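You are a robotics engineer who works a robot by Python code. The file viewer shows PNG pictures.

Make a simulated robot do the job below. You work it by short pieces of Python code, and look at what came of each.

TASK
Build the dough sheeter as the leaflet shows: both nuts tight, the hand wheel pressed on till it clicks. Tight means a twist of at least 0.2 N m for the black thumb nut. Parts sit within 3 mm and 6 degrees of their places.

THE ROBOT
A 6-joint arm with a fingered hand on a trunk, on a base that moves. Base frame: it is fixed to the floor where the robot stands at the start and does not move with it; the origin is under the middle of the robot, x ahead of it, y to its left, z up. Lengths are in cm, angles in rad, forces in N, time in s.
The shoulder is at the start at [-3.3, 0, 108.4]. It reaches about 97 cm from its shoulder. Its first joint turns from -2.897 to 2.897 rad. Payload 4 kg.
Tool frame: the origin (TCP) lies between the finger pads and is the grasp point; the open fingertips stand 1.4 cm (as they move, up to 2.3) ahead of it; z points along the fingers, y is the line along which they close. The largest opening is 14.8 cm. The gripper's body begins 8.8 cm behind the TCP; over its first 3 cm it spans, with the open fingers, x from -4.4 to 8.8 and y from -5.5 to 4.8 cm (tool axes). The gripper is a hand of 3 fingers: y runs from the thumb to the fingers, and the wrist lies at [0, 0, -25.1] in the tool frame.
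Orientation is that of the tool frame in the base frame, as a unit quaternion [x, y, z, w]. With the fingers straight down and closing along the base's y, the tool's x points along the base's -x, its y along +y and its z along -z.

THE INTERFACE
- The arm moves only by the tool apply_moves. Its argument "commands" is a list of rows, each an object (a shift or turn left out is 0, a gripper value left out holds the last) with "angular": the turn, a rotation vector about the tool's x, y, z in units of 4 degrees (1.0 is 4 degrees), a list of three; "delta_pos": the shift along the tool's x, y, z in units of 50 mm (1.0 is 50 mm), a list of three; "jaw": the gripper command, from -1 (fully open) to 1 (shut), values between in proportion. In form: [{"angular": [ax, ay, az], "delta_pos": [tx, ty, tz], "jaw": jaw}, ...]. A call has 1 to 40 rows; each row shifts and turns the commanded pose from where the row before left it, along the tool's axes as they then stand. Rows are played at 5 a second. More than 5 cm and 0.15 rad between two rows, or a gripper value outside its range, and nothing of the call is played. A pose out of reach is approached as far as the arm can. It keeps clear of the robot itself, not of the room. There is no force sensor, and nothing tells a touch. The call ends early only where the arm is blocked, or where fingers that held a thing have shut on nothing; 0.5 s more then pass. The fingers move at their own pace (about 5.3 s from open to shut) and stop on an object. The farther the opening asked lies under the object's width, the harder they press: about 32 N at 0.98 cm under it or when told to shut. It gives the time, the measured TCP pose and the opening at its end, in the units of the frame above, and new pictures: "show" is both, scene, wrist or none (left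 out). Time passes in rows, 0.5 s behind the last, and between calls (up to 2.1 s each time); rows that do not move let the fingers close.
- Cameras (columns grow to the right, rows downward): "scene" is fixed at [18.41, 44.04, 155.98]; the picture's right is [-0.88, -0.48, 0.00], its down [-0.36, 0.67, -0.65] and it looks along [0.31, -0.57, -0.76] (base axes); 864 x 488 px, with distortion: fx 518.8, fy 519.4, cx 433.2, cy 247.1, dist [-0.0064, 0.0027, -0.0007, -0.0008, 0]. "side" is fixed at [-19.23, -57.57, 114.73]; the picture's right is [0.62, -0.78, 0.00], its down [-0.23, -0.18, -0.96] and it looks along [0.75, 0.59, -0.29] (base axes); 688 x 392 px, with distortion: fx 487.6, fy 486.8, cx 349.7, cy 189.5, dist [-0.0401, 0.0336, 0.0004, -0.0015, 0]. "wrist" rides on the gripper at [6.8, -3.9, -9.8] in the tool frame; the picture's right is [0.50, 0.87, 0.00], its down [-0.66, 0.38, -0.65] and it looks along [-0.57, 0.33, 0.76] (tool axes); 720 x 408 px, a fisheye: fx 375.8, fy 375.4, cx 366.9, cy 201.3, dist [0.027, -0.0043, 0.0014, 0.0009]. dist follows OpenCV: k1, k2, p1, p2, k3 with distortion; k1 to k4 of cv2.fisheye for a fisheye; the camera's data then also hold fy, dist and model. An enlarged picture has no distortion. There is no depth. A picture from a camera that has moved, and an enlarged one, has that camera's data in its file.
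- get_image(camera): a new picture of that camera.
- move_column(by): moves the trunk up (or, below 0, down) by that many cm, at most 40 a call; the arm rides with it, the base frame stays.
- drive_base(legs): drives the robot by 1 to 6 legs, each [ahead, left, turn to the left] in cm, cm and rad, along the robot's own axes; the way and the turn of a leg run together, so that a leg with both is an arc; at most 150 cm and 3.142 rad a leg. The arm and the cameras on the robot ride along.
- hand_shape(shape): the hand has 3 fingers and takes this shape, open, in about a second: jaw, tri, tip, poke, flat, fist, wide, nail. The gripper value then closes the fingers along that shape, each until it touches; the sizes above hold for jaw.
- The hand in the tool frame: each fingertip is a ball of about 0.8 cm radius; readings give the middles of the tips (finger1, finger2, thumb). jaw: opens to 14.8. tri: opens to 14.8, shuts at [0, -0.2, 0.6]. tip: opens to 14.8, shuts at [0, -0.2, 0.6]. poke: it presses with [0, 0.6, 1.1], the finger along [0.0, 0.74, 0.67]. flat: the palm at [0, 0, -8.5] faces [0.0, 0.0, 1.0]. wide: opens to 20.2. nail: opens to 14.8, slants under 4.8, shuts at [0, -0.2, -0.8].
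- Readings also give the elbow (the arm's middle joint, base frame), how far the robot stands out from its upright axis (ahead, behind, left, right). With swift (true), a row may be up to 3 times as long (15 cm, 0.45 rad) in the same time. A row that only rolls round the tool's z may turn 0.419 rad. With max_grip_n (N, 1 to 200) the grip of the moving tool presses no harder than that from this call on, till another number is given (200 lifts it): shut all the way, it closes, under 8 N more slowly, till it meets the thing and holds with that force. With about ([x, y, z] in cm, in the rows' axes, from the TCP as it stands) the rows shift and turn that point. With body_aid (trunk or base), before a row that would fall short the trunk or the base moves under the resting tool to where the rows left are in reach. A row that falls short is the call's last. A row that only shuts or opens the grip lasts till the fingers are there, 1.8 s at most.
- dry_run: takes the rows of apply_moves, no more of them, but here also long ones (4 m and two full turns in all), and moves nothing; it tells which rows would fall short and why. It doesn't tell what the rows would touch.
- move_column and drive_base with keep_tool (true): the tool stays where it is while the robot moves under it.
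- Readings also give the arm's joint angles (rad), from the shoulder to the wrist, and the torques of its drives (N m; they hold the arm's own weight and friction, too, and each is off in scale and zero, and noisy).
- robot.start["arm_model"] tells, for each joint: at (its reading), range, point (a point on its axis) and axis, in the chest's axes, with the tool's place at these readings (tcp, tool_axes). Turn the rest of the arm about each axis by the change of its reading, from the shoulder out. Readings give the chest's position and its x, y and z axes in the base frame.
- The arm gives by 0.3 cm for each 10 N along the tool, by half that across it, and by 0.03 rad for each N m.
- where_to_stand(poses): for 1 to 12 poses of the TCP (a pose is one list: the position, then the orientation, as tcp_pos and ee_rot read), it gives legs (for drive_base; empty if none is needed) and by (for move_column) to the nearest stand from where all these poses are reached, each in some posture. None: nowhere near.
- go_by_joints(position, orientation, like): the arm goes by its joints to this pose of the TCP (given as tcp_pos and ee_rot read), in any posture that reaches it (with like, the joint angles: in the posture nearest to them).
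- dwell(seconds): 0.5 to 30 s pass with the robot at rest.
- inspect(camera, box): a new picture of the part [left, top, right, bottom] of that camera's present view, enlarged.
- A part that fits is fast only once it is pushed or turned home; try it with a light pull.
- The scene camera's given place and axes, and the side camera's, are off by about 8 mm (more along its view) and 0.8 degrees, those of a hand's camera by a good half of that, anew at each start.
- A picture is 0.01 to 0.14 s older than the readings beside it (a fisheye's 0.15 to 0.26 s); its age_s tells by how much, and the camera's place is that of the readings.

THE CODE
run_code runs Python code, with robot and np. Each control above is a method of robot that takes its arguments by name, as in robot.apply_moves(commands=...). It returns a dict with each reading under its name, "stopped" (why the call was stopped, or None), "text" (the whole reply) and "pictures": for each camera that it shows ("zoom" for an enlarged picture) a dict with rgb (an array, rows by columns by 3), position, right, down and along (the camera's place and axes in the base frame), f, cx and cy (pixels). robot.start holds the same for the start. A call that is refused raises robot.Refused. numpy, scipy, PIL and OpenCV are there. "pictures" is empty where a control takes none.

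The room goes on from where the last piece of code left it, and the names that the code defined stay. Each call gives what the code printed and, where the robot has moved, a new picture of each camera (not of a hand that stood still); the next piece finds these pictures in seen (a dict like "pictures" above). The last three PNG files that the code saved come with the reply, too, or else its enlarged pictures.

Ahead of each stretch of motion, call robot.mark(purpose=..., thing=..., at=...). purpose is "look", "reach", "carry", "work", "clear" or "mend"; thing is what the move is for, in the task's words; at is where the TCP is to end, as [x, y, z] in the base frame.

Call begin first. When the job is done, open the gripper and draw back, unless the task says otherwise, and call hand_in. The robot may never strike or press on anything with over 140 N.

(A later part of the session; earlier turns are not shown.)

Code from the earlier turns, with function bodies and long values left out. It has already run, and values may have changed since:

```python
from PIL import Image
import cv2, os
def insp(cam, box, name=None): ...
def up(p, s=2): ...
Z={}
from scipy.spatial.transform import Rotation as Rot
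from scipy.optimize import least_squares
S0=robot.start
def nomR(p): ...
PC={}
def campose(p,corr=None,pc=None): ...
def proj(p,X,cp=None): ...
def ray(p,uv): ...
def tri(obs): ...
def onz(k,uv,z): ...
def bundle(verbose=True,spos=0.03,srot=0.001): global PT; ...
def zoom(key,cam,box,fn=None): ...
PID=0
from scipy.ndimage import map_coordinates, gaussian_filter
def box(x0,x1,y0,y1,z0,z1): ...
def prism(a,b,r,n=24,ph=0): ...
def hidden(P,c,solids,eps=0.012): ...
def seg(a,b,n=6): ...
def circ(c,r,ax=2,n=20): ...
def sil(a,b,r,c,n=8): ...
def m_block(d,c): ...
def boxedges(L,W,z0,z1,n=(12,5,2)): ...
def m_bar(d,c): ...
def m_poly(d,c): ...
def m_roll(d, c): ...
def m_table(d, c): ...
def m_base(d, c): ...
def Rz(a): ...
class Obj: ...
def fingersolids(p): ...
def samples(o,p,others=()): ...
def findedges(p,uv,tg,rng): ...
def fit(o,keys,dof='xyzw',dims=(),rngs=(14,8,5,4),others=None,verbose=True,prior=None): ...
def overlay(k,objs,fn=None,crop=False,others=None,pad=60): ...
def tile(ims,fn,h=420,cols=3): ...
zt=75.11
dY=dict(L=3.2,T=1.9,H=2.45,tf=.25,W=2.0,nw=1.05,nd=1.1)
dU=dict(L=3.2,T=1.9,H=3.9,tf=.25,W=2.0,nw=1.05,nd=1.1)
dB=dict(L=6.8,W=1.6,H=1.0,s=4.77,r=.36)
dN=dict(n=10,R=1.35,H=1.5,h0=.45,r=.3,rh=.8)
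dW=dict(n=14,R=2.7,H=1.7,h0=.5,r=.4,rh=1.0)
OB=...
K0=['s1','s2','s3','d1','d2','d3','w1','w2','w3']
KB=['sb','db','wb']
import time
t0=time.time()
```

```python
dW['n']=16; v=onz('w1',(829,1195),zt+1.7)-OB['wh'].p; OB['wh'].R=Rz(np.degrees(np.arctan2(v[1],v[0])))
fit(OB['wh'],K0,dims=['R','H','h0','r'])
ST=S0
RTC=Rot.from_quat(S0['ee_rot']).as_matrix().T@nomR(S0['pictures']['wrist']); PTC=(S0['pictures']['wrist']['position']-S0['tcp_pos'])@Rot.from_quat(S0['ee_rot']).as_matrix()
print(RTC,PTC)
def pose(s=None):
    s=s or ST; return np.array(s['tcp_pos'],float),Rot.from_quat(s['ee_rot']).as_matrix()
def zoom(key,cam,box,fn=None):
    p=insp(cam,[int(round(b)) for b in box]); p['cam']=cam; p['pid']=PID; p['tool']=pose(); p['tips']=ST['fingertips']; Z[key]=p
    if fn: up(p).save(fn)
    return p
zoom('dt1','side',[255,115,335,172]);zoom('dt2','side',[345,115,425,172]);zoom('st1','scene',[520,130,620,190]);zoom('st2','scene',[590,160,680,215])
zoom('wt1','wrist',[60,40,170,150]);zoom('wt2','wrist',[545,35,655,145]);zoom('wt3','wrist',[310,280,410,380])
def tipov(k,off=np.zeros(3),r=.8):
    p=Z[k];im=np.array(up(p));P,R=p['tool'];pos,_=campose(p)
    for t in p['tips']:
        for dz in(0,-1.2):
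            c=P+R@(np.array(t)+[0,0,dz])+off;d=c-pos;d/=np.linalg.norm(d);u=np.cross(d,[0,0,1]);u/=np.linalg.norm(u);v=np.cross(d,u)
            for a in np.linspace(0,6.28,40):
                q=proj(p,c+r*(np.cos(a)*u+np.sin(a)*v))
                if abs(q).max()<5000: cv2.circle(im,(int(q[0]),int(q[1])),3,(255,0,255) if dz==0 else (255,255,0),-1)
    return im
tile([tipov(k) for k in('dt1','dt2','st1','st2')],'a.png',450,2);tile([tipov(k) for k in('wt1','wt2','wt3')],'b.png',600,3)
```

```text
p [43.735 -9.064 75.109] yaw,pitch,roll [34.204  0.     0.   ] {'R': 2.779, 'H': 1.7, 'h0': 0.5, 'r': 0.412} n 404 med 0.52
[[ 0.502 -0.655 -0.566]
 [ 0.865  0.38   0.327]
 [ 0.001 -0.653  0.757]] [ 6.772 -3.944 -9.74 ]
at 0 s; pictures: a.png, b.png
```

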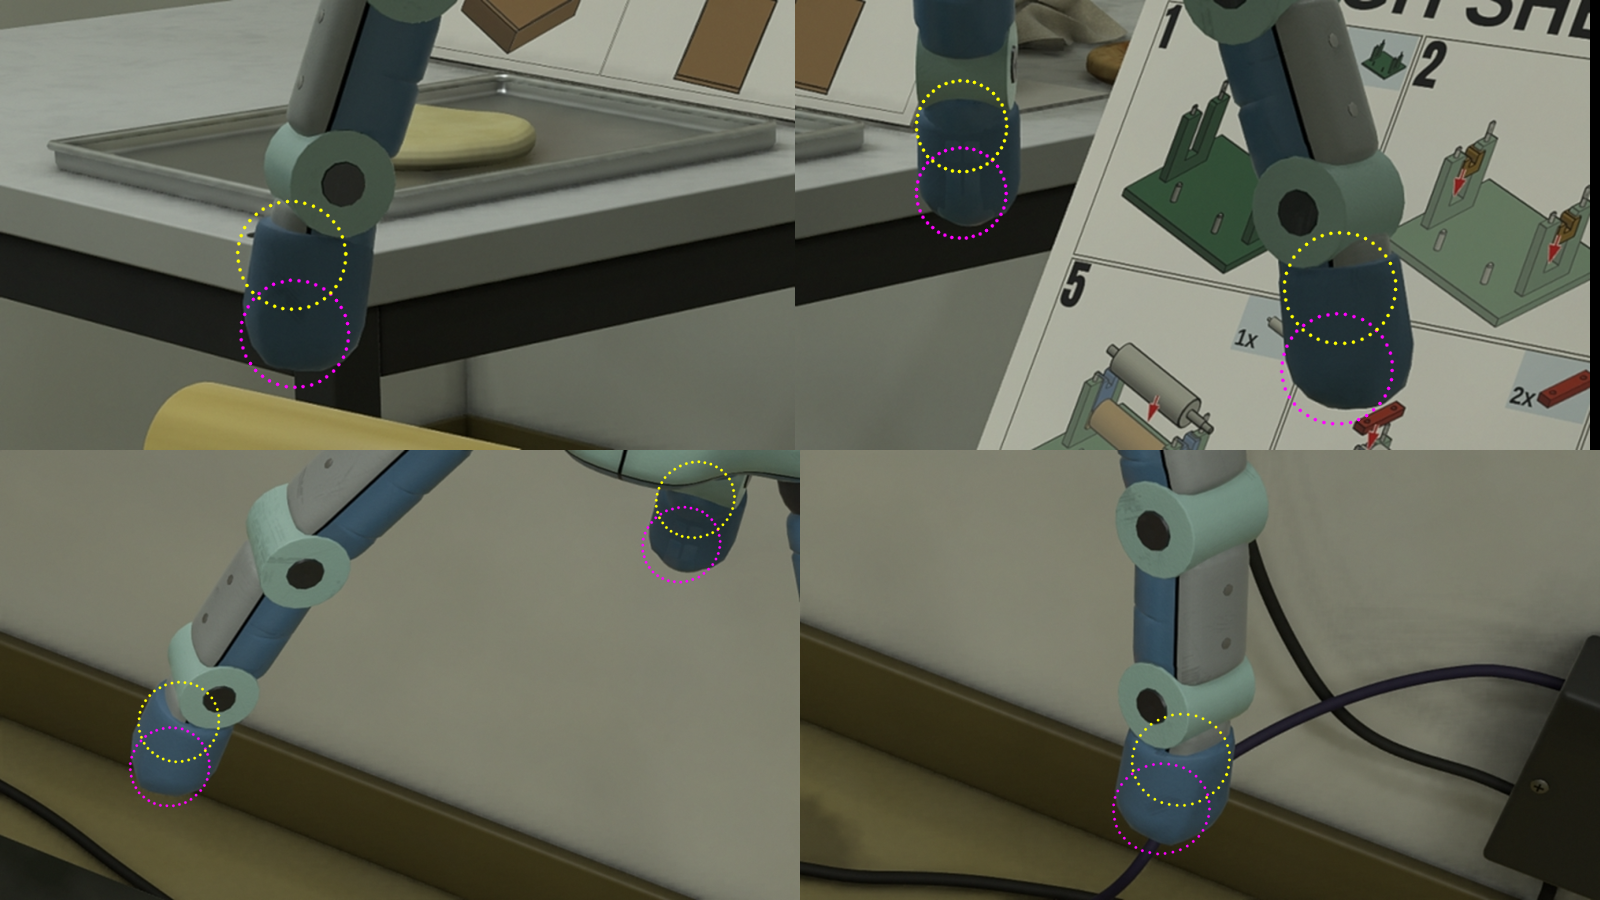

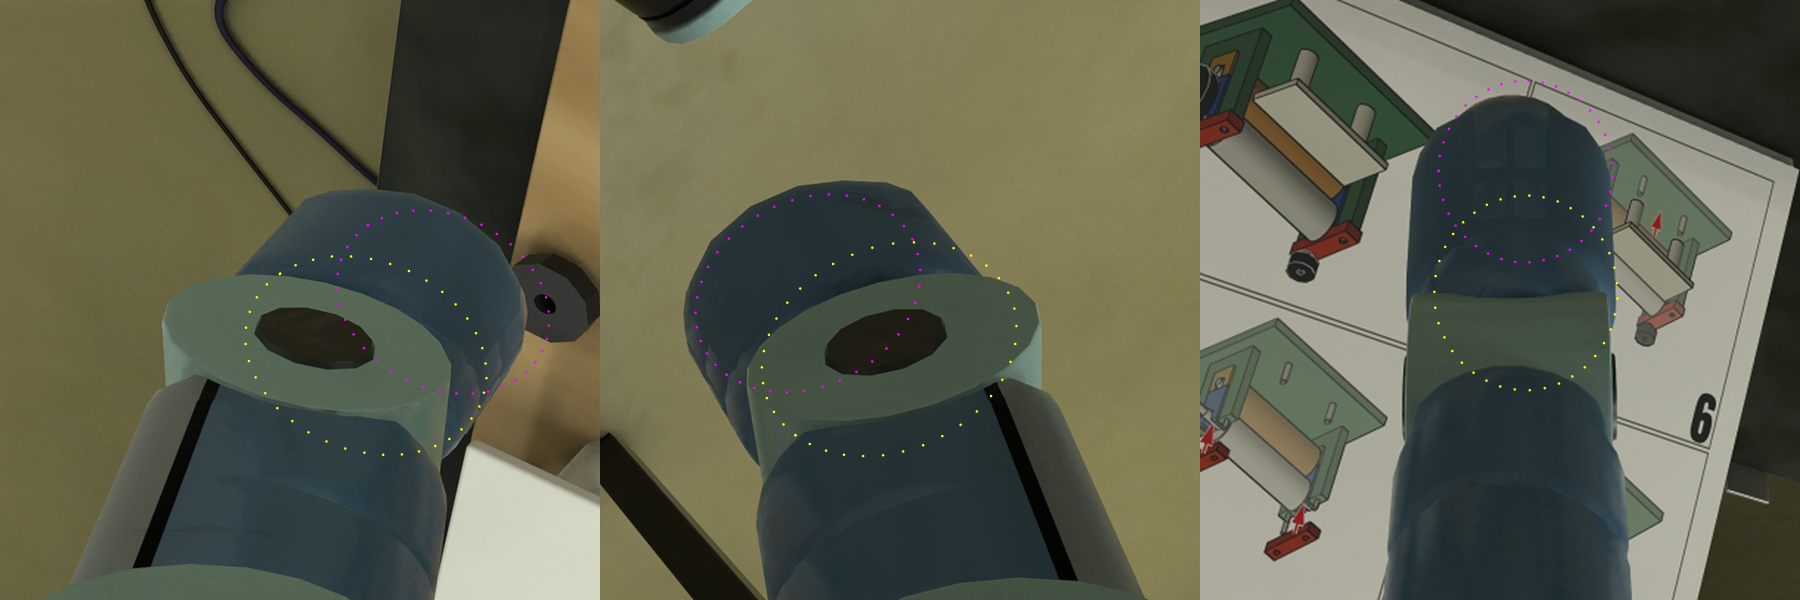

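```python
from scipy.spatial.transform import Slerp
R0=np.diag([-1.,1,-1])
def Rd(psi): return Rz(psi)@R0
def jawfor(op): return float(np.clip(1-2*op/14.8,-1,1))
CMD=list(pose()); CMD[1]=R0.copy(); STATES={0:S0}; CMDS={0:(CMD[0].copy(),CMD[1].copy())}
def plan(wps,v=3.0,w=0.13,blend=4.0,nmin=2,start=None):
    start=start or CMD
    P=[np.array(start[0],float)]+[np.array(a,float) for a,_ in wps]; Rs=[start[1]]
    for _,b in wps: Rs.append(Rs[-1] if b is None else b)
    Rr=Rot.from_matrix(np.array(Rs)); n=len(P)-1
    L=np.array([max(np.linalg.norm(P[i+1]-P[i])/v,(Rr[i].inv()*Rr[i+1]).magnitude()/w,1e-4) for i in range(n)]); T=np.r_[0,np.cumsum(L)]
    sl=Slerp(T,Rr); P=np.array(P)
    lin=lambda t:(np.array([np.interp(t,T,P[:,j]) for j in range(3)]),sl(np.clip(t,0,T[-1])))
    def at(t):
        for i in range(1,n):
            b=min(blend/v,L[i-1]/2,L[i]/2)
            if abs(t-T[i])<b:
                s=(t-T[i]+b)/(2*b);(a,ra),(c,rc)=lin(T[i]-b),lin(T[i]+b)
                return (1-s)**2*a+2*s*(1-s)*P[i]+s*s*c,Rr[i]*Rot.from_rotvec((1-s)**2*(Rr[i].inv()*ra).as_rotvec()+s*s*(Rr[i].inv()*rc).as_rotvec())
        return lin(t)
    N=nmin
    while True:
        k=np.arange(N);sp=np.minimum(1,np.minimum(k+1,N-k)/3.)
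        if sp.sum()>=T[-1]: break
        N+=1
    return [(a,b.as_matrix()) for a,b in map(at,np.cumsum(sp)/sp.sum()*T[-1])]
def torows(ps,jaw=None,start=None):
    p,R=start or CMD;rows=[]
    for i,(q,Q) in enumerate(ps):
        r={'delta_pos':((q-p)@R/5).tolist(),'angular':(np.degrees(Rot.from_matrix(R.T@Q).as_rotvec())/4).tolist()}
        j=jaw(i,len(ps)) if callable(jaw) else jaw
        if j is not None: r['jaw']=float(j)
        rows.append(r);p,R=q,Q
    return rows
def report(s,quiet=False):
    global ST,PID
    ST=s;PID+=1;STATES[PID]=s;CMDS[PID]=(CMD[0].copy(),CMD[1].copy());P,R=pose()
    if not quiet:
        print(f"#{PID} t={s['clock']} stop={s['stopped']} P={P} err={P-CMD[0]} rerr(deg)={np.degrees(Rot.from_matrix(R@CMD[1].T).as_rotvec())} open={s['opening']}")
        print('   tips',s['fingertips'],'q',s['joint angles'],'tau',s['joint torques'],'chest',s['chest position'])
def play(ps,jaw=None,quiet=False,**kw):
    assert len(ps)<=40,len(ps)
    s=robot.apply_moves(commands=torows(ps,jaw),**kw);CMD[0],CMD[1]=np.array(ps[-1][0]),np.array(ps[-1][1]);report(s,quiet)
    if s['stopped']: print(s['text'])
    return s
def go(wps,jaw=None,v=3.0,w=.13,blend=4.,nmin=2,**kw): return play(plan(wps,v,w,blend,nmin),jaw,**kw)
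def grip(jaw,n=1,**kw): return play([(CMD[0],CMD[1])]*n,jaw,**kw)
def dry(wps,start=None):
    print(robot.dry_run(commands=torows([(np.array(a,float),b) for a,b in wps],start=start))['text'])
def mark(p,t,at): robot.mark(purpose=p,thing=t,at=[round(float(a),2) for a in at])
o=OB['y1'];psi=o.eul()[0]-180;R=Rd(psi);G=o.p+R@[0,0.45,0]+[0,0,1.55]
dry([(G+[0,0,5],R),(G,R),(G+[0,0,14],R),([47.6,6.8,88],Rd(1.6)),([47.6,6.8,78.8],Rd(1.6)),([47.2,22.8,88],Rd(1.6)),([47.2,22.8,78.8],Rd(1.6))])
mark('reach','brass bearing block',G)
s=go([(G+[0,0,5],R)],jaw=jawfor(4.6),v=2.2,w=.085);print(s['text'])
```

```text
every row is in reach
fingertips at the last pose, as now bent (base frame): [[40.0, 26.7, 78.1], [54.2, 27.1, 78.1], [47.5, 14.6, 78.1]]
#1 t=3.6 stop=None P=[ 36.34 -11.5   81.59] err=[ 0.139  0.094 -0.087] rerr(deg)=[ 0.159  0.032 -0.306] open=4.64
   tips [[2.63, 1.47, 0.59], [-2.68, 1.51, 0.61], [0.01, -3.1, 0.57]] q [0.284, 0.445, 0.0, 2.14, 0.122, 0.401, -0.784] tau [0.27, -16.57, 0.12, -3.38, 0.13, -0.03, -0.04] chest [-6.3, 0.02, 108.81]
clock: 3.6
tcp_pos: [36.34, -11.5, 81.59]
ee_rot: [0.558, 0.83, 0.001, -0.001]
opening: 4.64
shape: jaw
fingertips: [[2.63, 1.47, 0.59], [-2.68, 1.51, 0.61], [0.01, -3.1, 0.57]]
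joint angles: [0.284, 0.445, 0.0, 2.14, 0.122, 0.401, -0.784]
joint torques: [0.27, -16.57, 0.12, -3.38, 0.13, -0.03, -0.04]
elbow: [20.68, -5.3, 137.21]
joints allow a turn about the tool's z of: [3.665, -2.269]
trunk travel left (down, up): [-23.6, 8.1]
robot x, y, heading: [-0.1, 0.1, 0.001]
stands out: [42.4, 29.8, 35.4, 26.0]
chest position: [-6.3, 0.02, 108.81]
chest axes: [[0.9866, 0.0, -0.1629], [0.0, 1.0, 0.0], [0.1629, 0.0, 0.9866]]
at 4 s; pictures: scene, wrist, side
```

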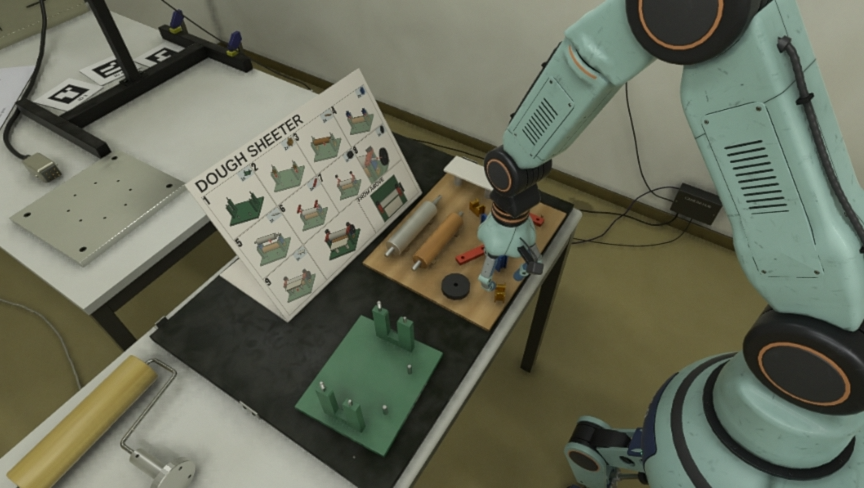

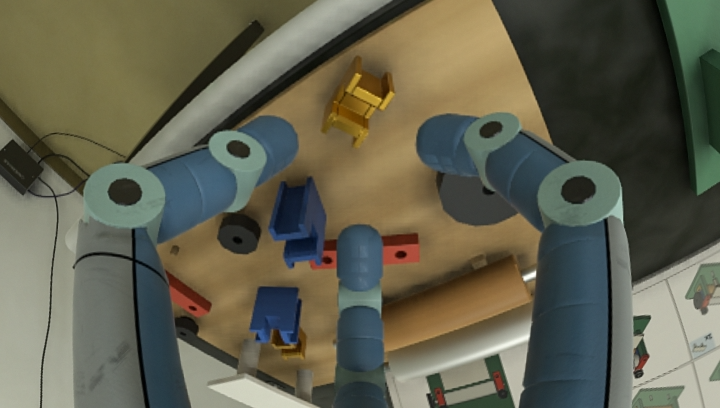

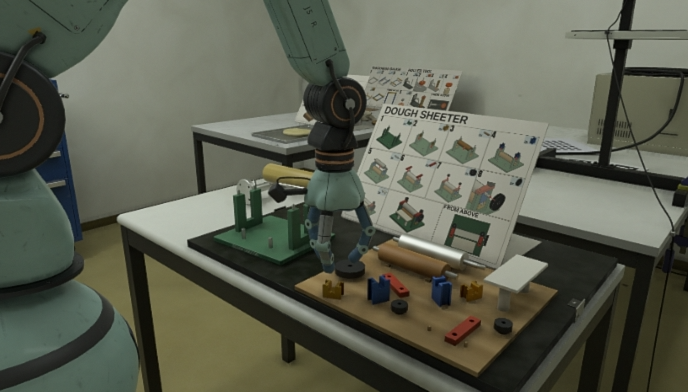

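```python
def rawproj(cam,X):
    p=dict(S0['pictures'][cam]);p['cam']=cam;p.pop('_R',None)
    if cam=='wrist':
        P,R=pose();M=R@RTC;p['position']=P+R@PTC;p['right'],p['down'],p['along']=M.T;p['pid']=PID
    pos,R=campose(p);Y=(np.atleast_2d(X)-pos)@R
    if cam=='wrist':
        r=np.hypot(Y[:,0],Y[:,1]);th=np.arctan2(r,Y[:,2]);k=p['dist'];td=th*(1+k[0]*th**2+k[1]*th**4+k[2]*th**6+k[3]*th**8);xy=Y[:,:2]*(td/r)[:,None]
    else:
        xy=Y[:,:2]/Y[:,2:];r2=(xy**2).sum(1);k=p['dist'];xy=xy*(1+k[0]*r2+k[1]*r2**2)[:,None]
    return xy*[p['f'],p['fy']]+[p['cx'],p['cy']],np.linalg.norm(Y,axis=1),p
def zat(key,cam,X,h,fn=None):
    uv,D,p=rawproj(cam,X);s=p['f']*np.arctan(h/D.mean());H,W=p['rgb'].shape[:2];a=uv.min(0)-s;b=uv.max(0)+s
    zoom(key,cam,[max(0,a[0]),max(0,a[1]),min(W,b[0]),min(H,b[1])],fn);return key
def camfit(keys,objs,rngs=(30,16,8,5,4),others=None,sp=0.3,sr=.01):
    pid=Z[keys[0]]['pid'];PC.setdefault(pid,np.zeros(6));others=list(OB.values()) if others is None else others
    for rng in rngs:
        M=[]
        for k in keys:
            p=Z[k]
            for o in objs:
                vis,uv,tg=samples(o,p,others)
                if vis.sum()==0: continue
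                q,n,w=findedges(p,uv[vis],tg[vis],rng);M.append((p,o.w(o.m(o.d,(campose(p)[0]-o.p)@o.R)[0][vis,:3]),q,n,w))
        def res(x): return np.concatenate([((proj(p,W,campose(p,None,{pid:x}))-q)*n).sum(1)*w for p,W,q,n,w in M]+[x[:3]/sp,x[3:]/sr])
        s=least_squares(res,PC[pid],loss='cauchy',f_scale=max(1.,rng/5),x_scale=[.05]*3+[.003]*3);PC[pid]=s.x
    print('cam',pid,s.x[:3],np.degrees(s.x[3:]),'n',len(s.fun),'med',round(float(np.median(abs(s.fun[s.fun!=0]))),2))
# common dims, refit
for d,u in((dY,dict(L=3.143,T=1.85,H=2.34,tf=.273,W=2.168,nw=1.1,nd=1.194)),(dU,dict(L=3.143,T=1.855,H=3.835,tf=.276,W=2.17,nw=1.105,nd=1.196)),(dB,dict(L=7.115,W=1.752,H=.955))): d.update(u)
for n in('y1','y2','u1','u2','b1','b2'): fit(OB[n],K0,rngs=(4,))
zoom('w1a','wrist',[290,40,430,180]);zoom('w1b','wrist',[200,160,370,360]);zoom('w1c','wrist',[370,150,550,370]);zoom('w1d','wrist',[630,0,720,200])
camfit(['w1a','w1b','w1c'],list(OB.values()))
tile([overlay(k,OB.values()) for k in('w1a','w1b','w1c','w1d')],'a.png',800,2)
zat('dt','side',pose()[0]+[0,0,1],6);zat('st','scene',pose()[0]+[0,0,1],6)
tile([tipov('dt'),tipov('st')],'b.png',700,1)
```

```text
p [ 35.786 -11.765  75.131] yaw,pitch,roll [112.469   0.      0.   ] {} n 360 med 0.53
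p [ 49.379 -29.924  75.139] yaw,pitch,roll [-25.734   0.      0.   ] {} n 684 med 0.49
p [ 39.244 -18.425  75.135] yaw,pitch,roll [-26.215   0.      0.   ] {} n 600 med 0.48
p [ 45.08  -26.665  75.143] yaw,pitch,roll [54.168  0.     0.   ] {} n 682 med 0.43
p [ 44.597 -18.174  75.136] yaw,pitch,roll [58.916  0.     0.   ] {} n 569 med 0.39
p [ 39.107 -33.428  75.133] yaw,pitch,roll [-5.249  0.     0.   ] {} n 331 med 0.36
cam 1 [-0.369 -0.487  0.122] [ 1.261 -1.205  0.535] n 739 med 0.84
at 4 s; pictures: a.png, b.png
```

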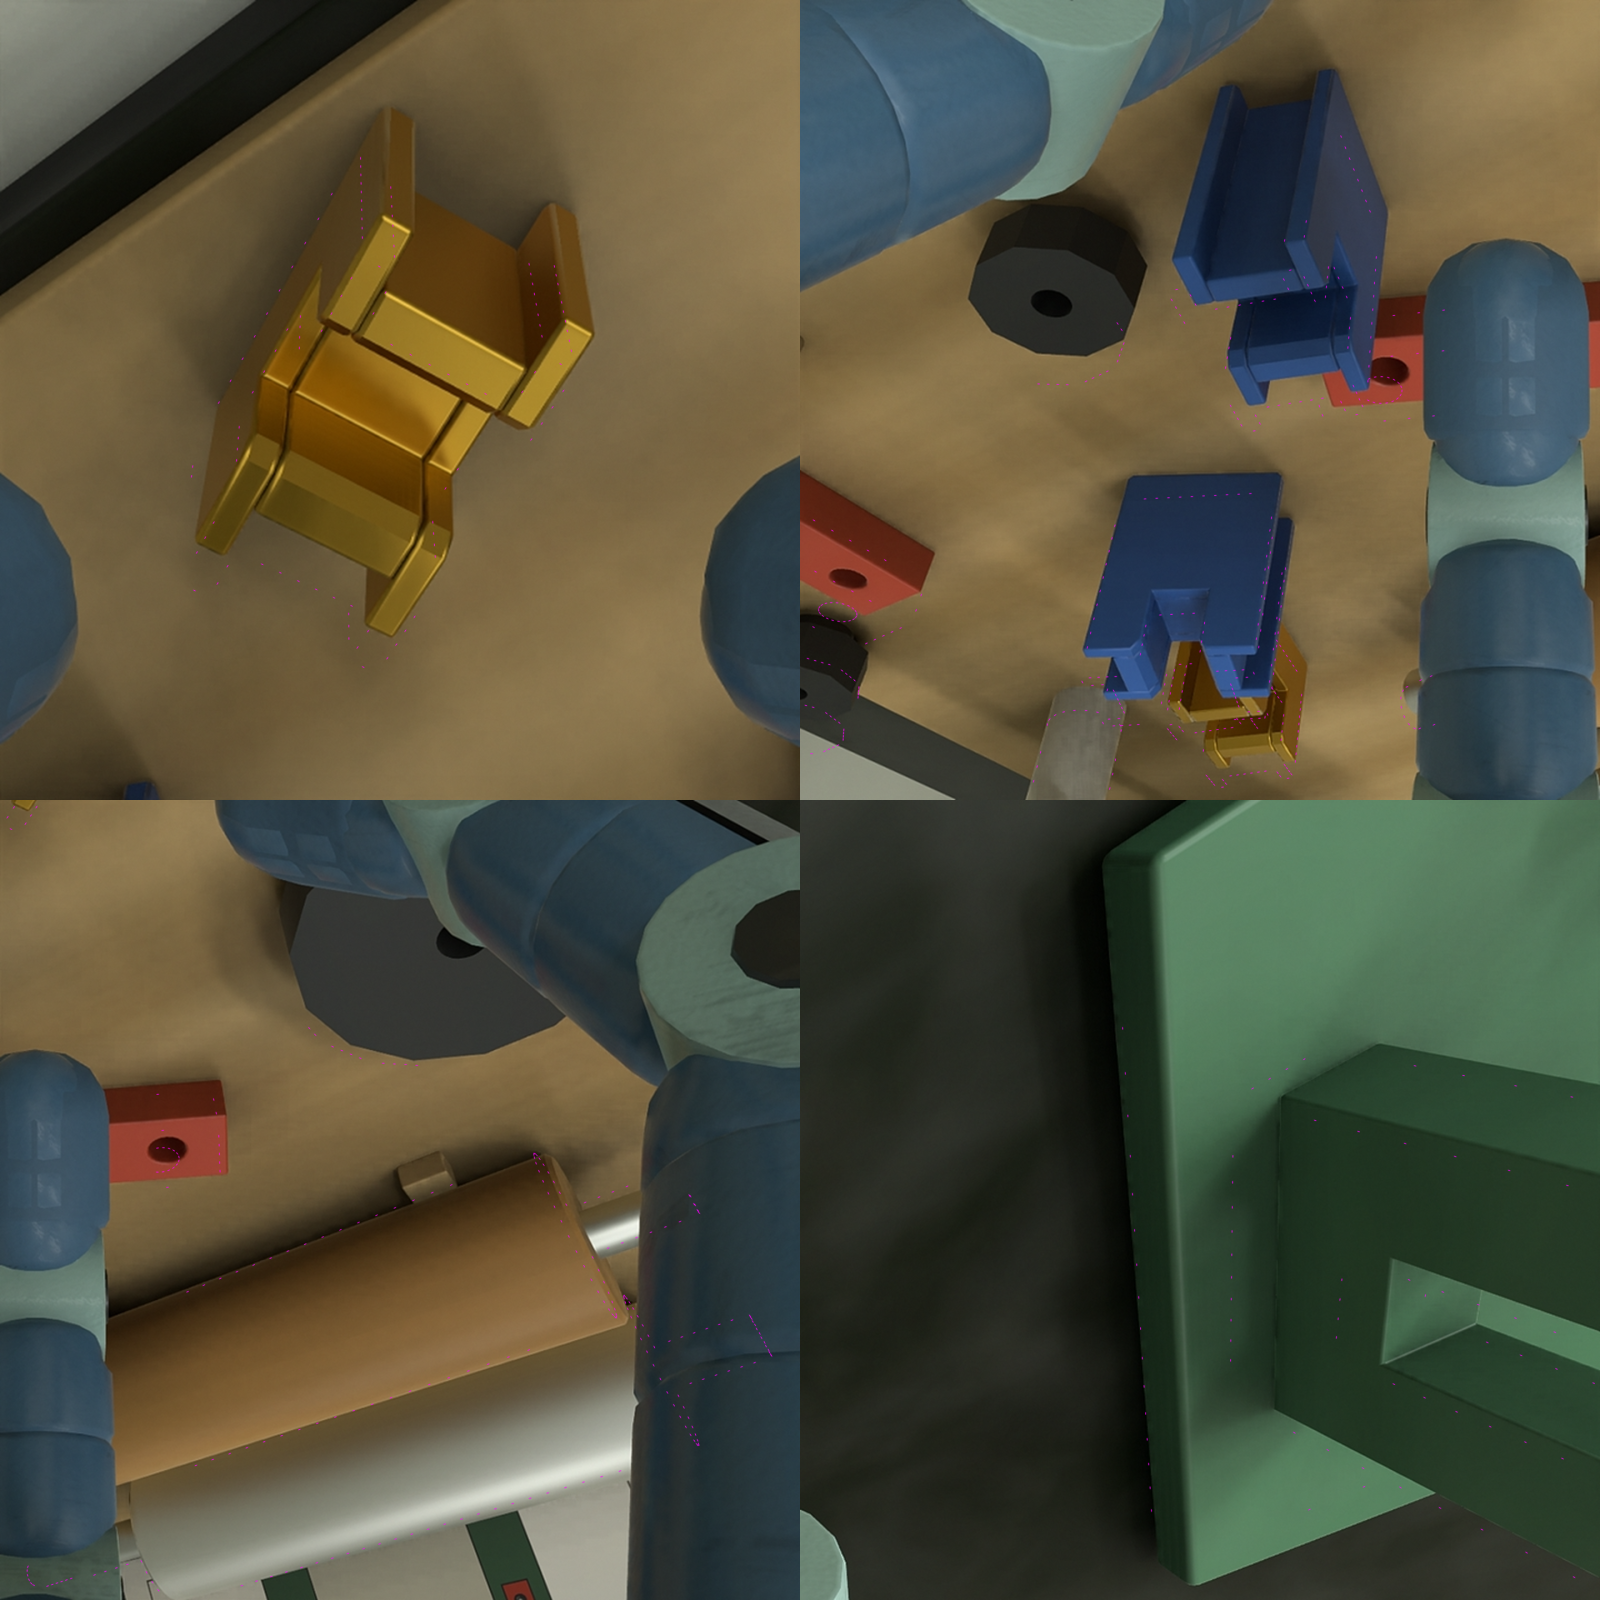

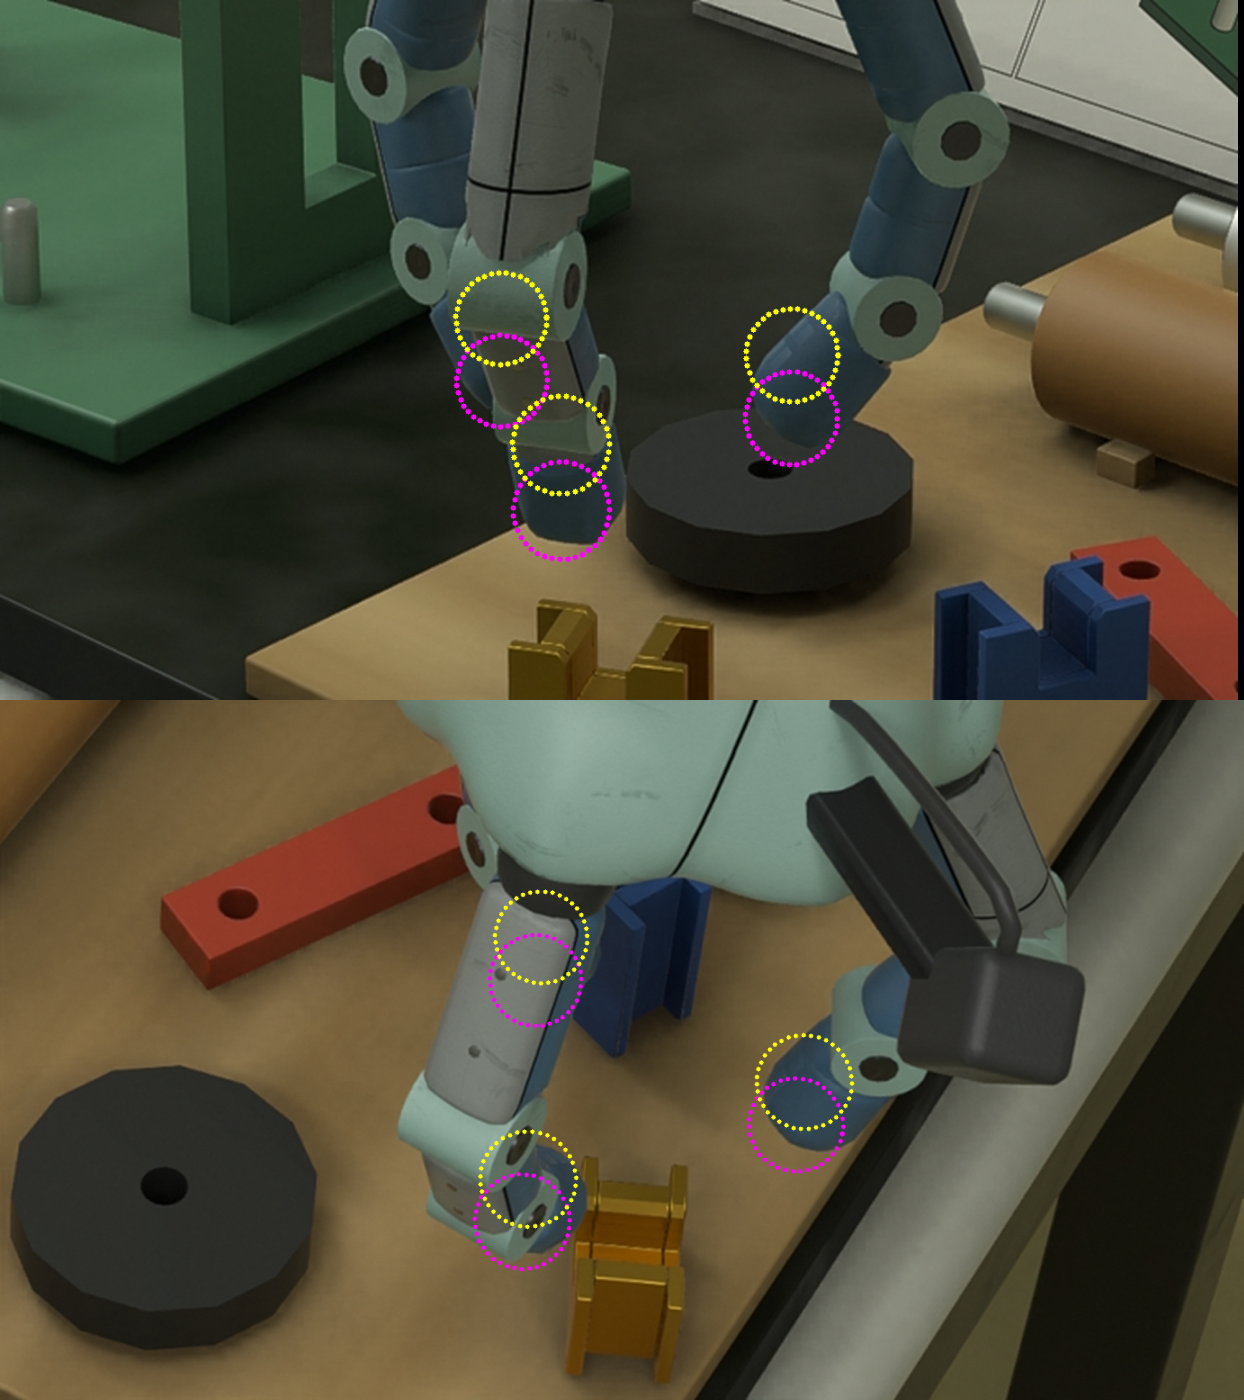

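```python
def fingersolids(p):
    if 'tips' not in p: return []
    P,R=p['tool'];S=[]
    for t in p['tips']:
        t=np.array(t,float);u=np.r_[t[:2],0];r=np.linalg.norm(u);u/=r
        a=t+u*(1.25-(r-3.1)*.26)+[0,0,-1.7];b=u*(5.2+(r-3.1)*.38)+[0,0,-4.0];c=u*3.4+[0,0,-8.6];e=(t-a)/np.linalg.norm(t-a)
        S+=[prism(P+R@(t+e*.7),P+R@(a-e*.5),.93,12),prism(P+R@a,P+R@b,1.0,12),prism(P+R@(b+[0,0,.7]),P+R@c,1.1,12)]
    if p['cam']!='wrist': S+=[prism(P+R@[0,0,-8.5],P+R@[0,0,-30],4.6,12),prism(P+R@[3,-1.7,-11],P+R@[8.8,-5.1,-11],1.5,8)]
    return S
def pnp(pts):
    pid=Z[pts[0][0]]['pid']
    s=least_squares(lambda x:np.concatenate([(proj(Z[k],X,campose(Z[k],None,{pid:x}))-uv)/3 for k,X,uv in pts]+[x[:3]/.4,x[3:]/.006]),np.zeros(6));PC[pid]=s.x;print(s.x,s.fun)
pnp([('w1b',PT['nut1'],(452,545)),('w1b',PT['b1B'],(1058,668)),('w1b',PT['b2A'],(85,1040)),('w1c',PT['b1A'],(301,628)),('w1d',PT['cNR'],(648,103))])
camfit(['w1a','w1b','w1c','w1d'],list(OB.values()),rngs=(16,8,5,4))
tile([overlay(k,OB.values()) for k in('w1a','w1b','w1c','w1d')],'a.png',900,2)
```

```text
[ 0.032 -0.401  0.32  -0.003  0.001  0.013] [ 0.26   0.398 -0.212 -0.272  0.392  0.139 -0.506  0.118 -0.002 -0.237  0.079 -1.002  0.801 -0.486  0.114  2.246]
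cam 1 [ 0.058 -0.415  0.351] [-0.131  0.168  0.776] n 733 med 0.52
at 4 s; pictures: a.png
```

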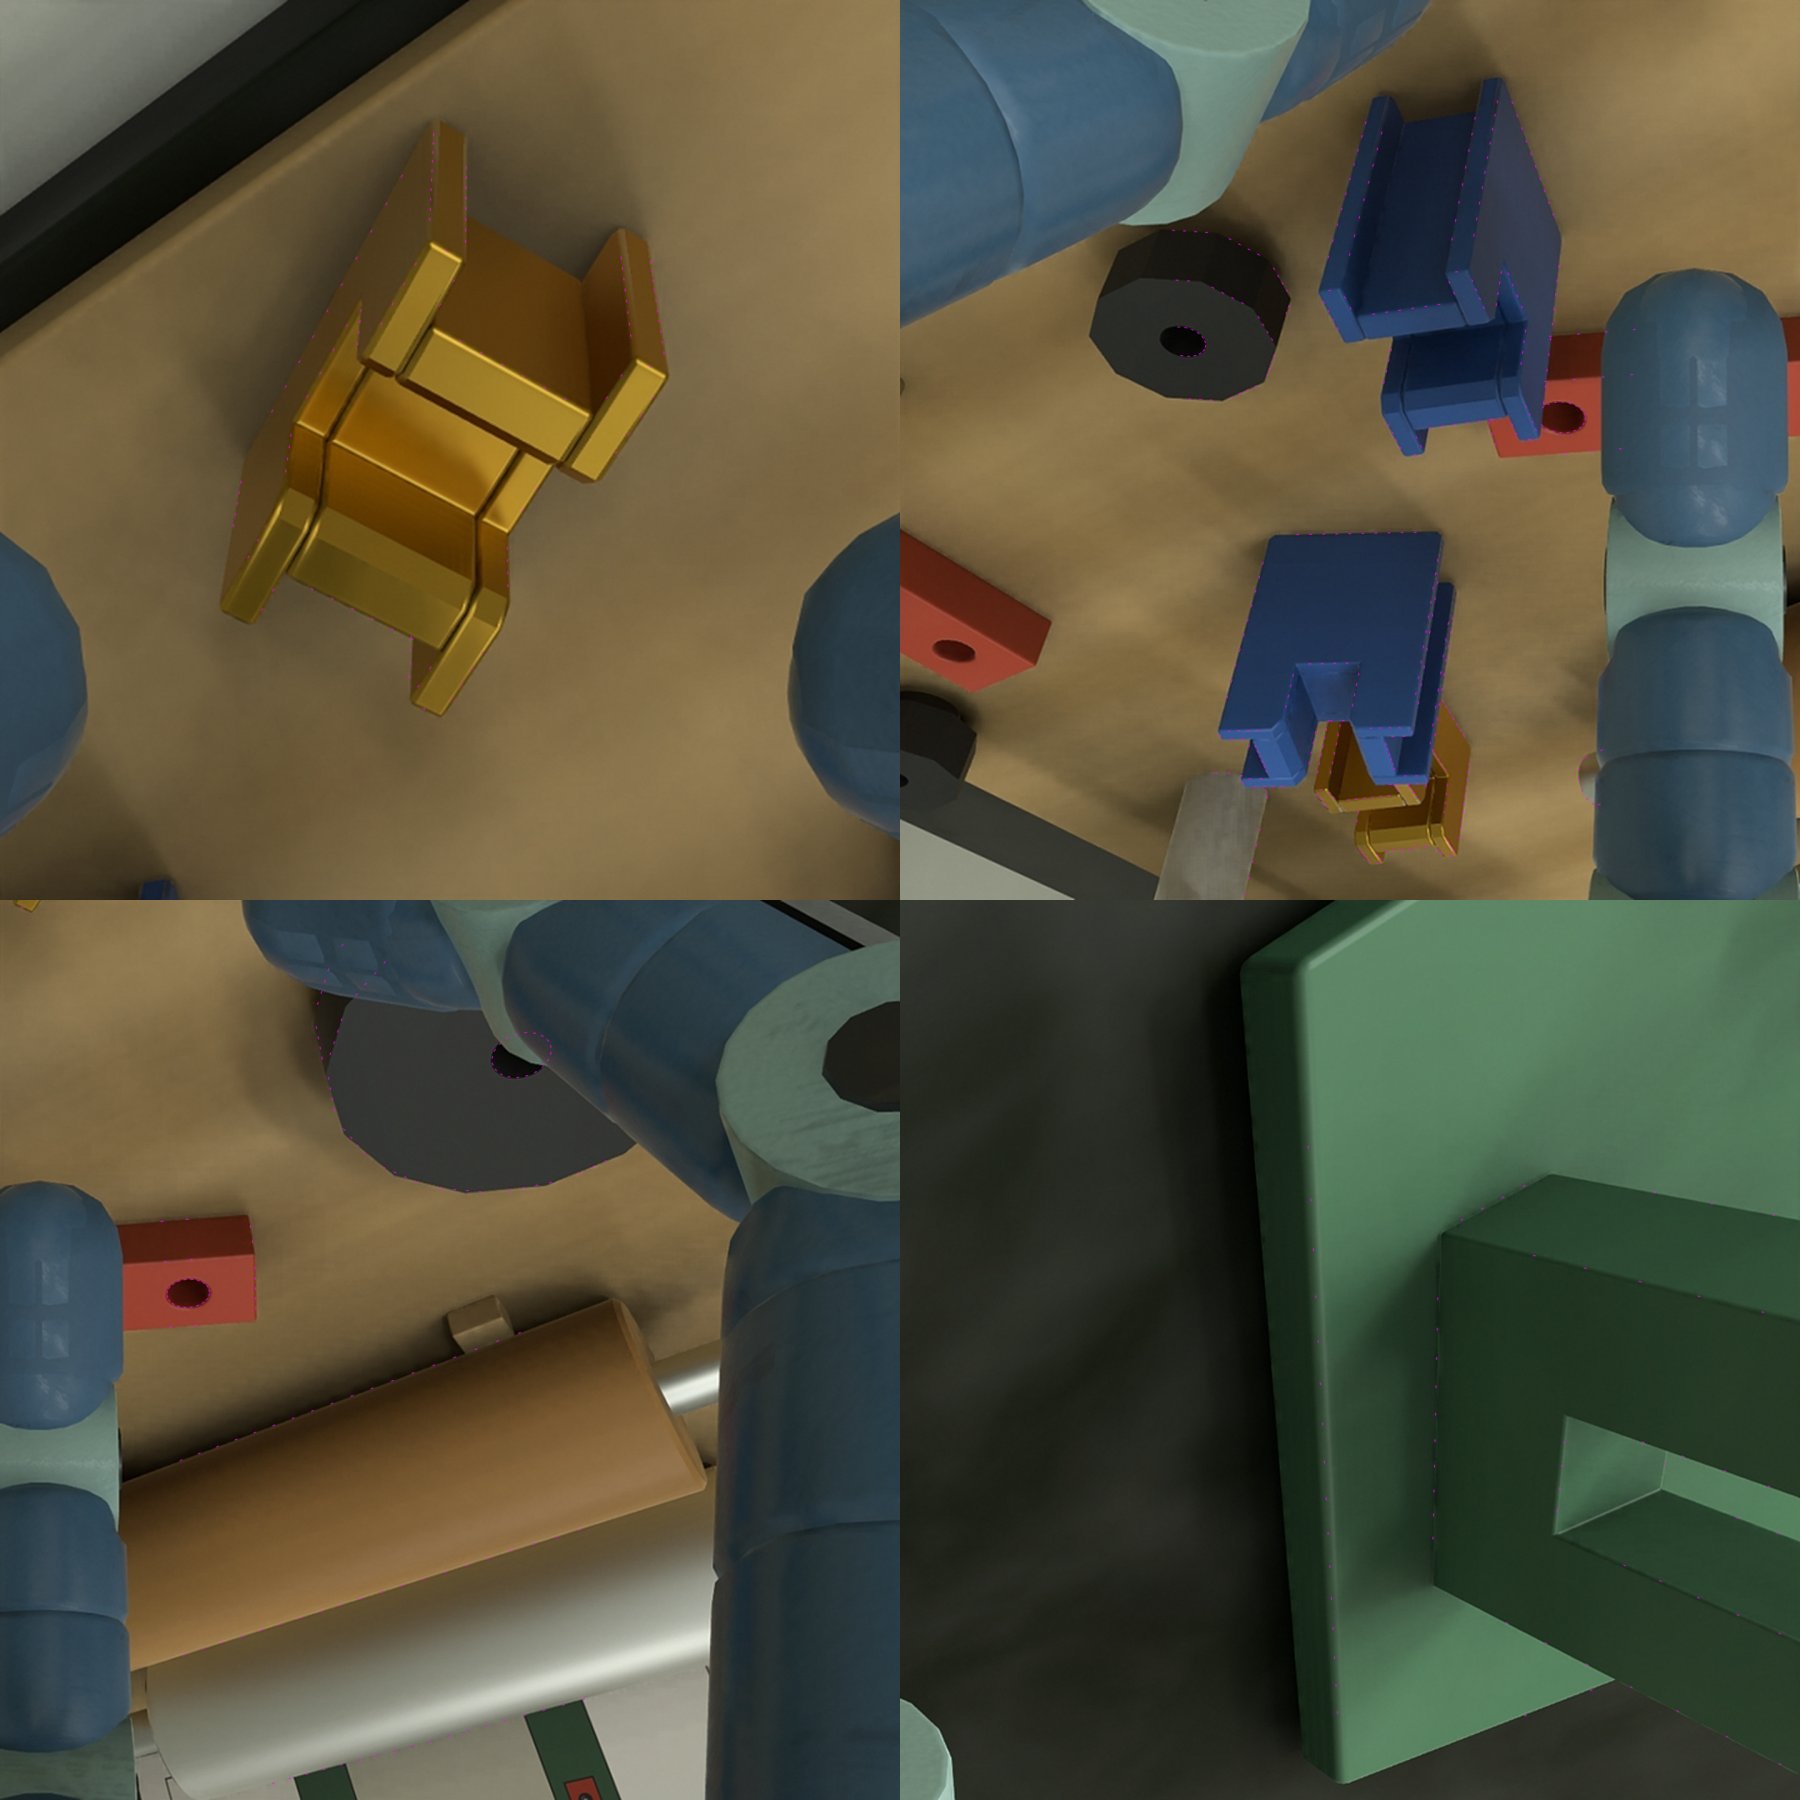

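```python
zoom('wk1','wrist',[85,105,305,230],'a.png');zoom('wk2','wrist',[410,100,625,230],'b.png')
```

```text
at 4 s; pictures: a.png, b.png
```

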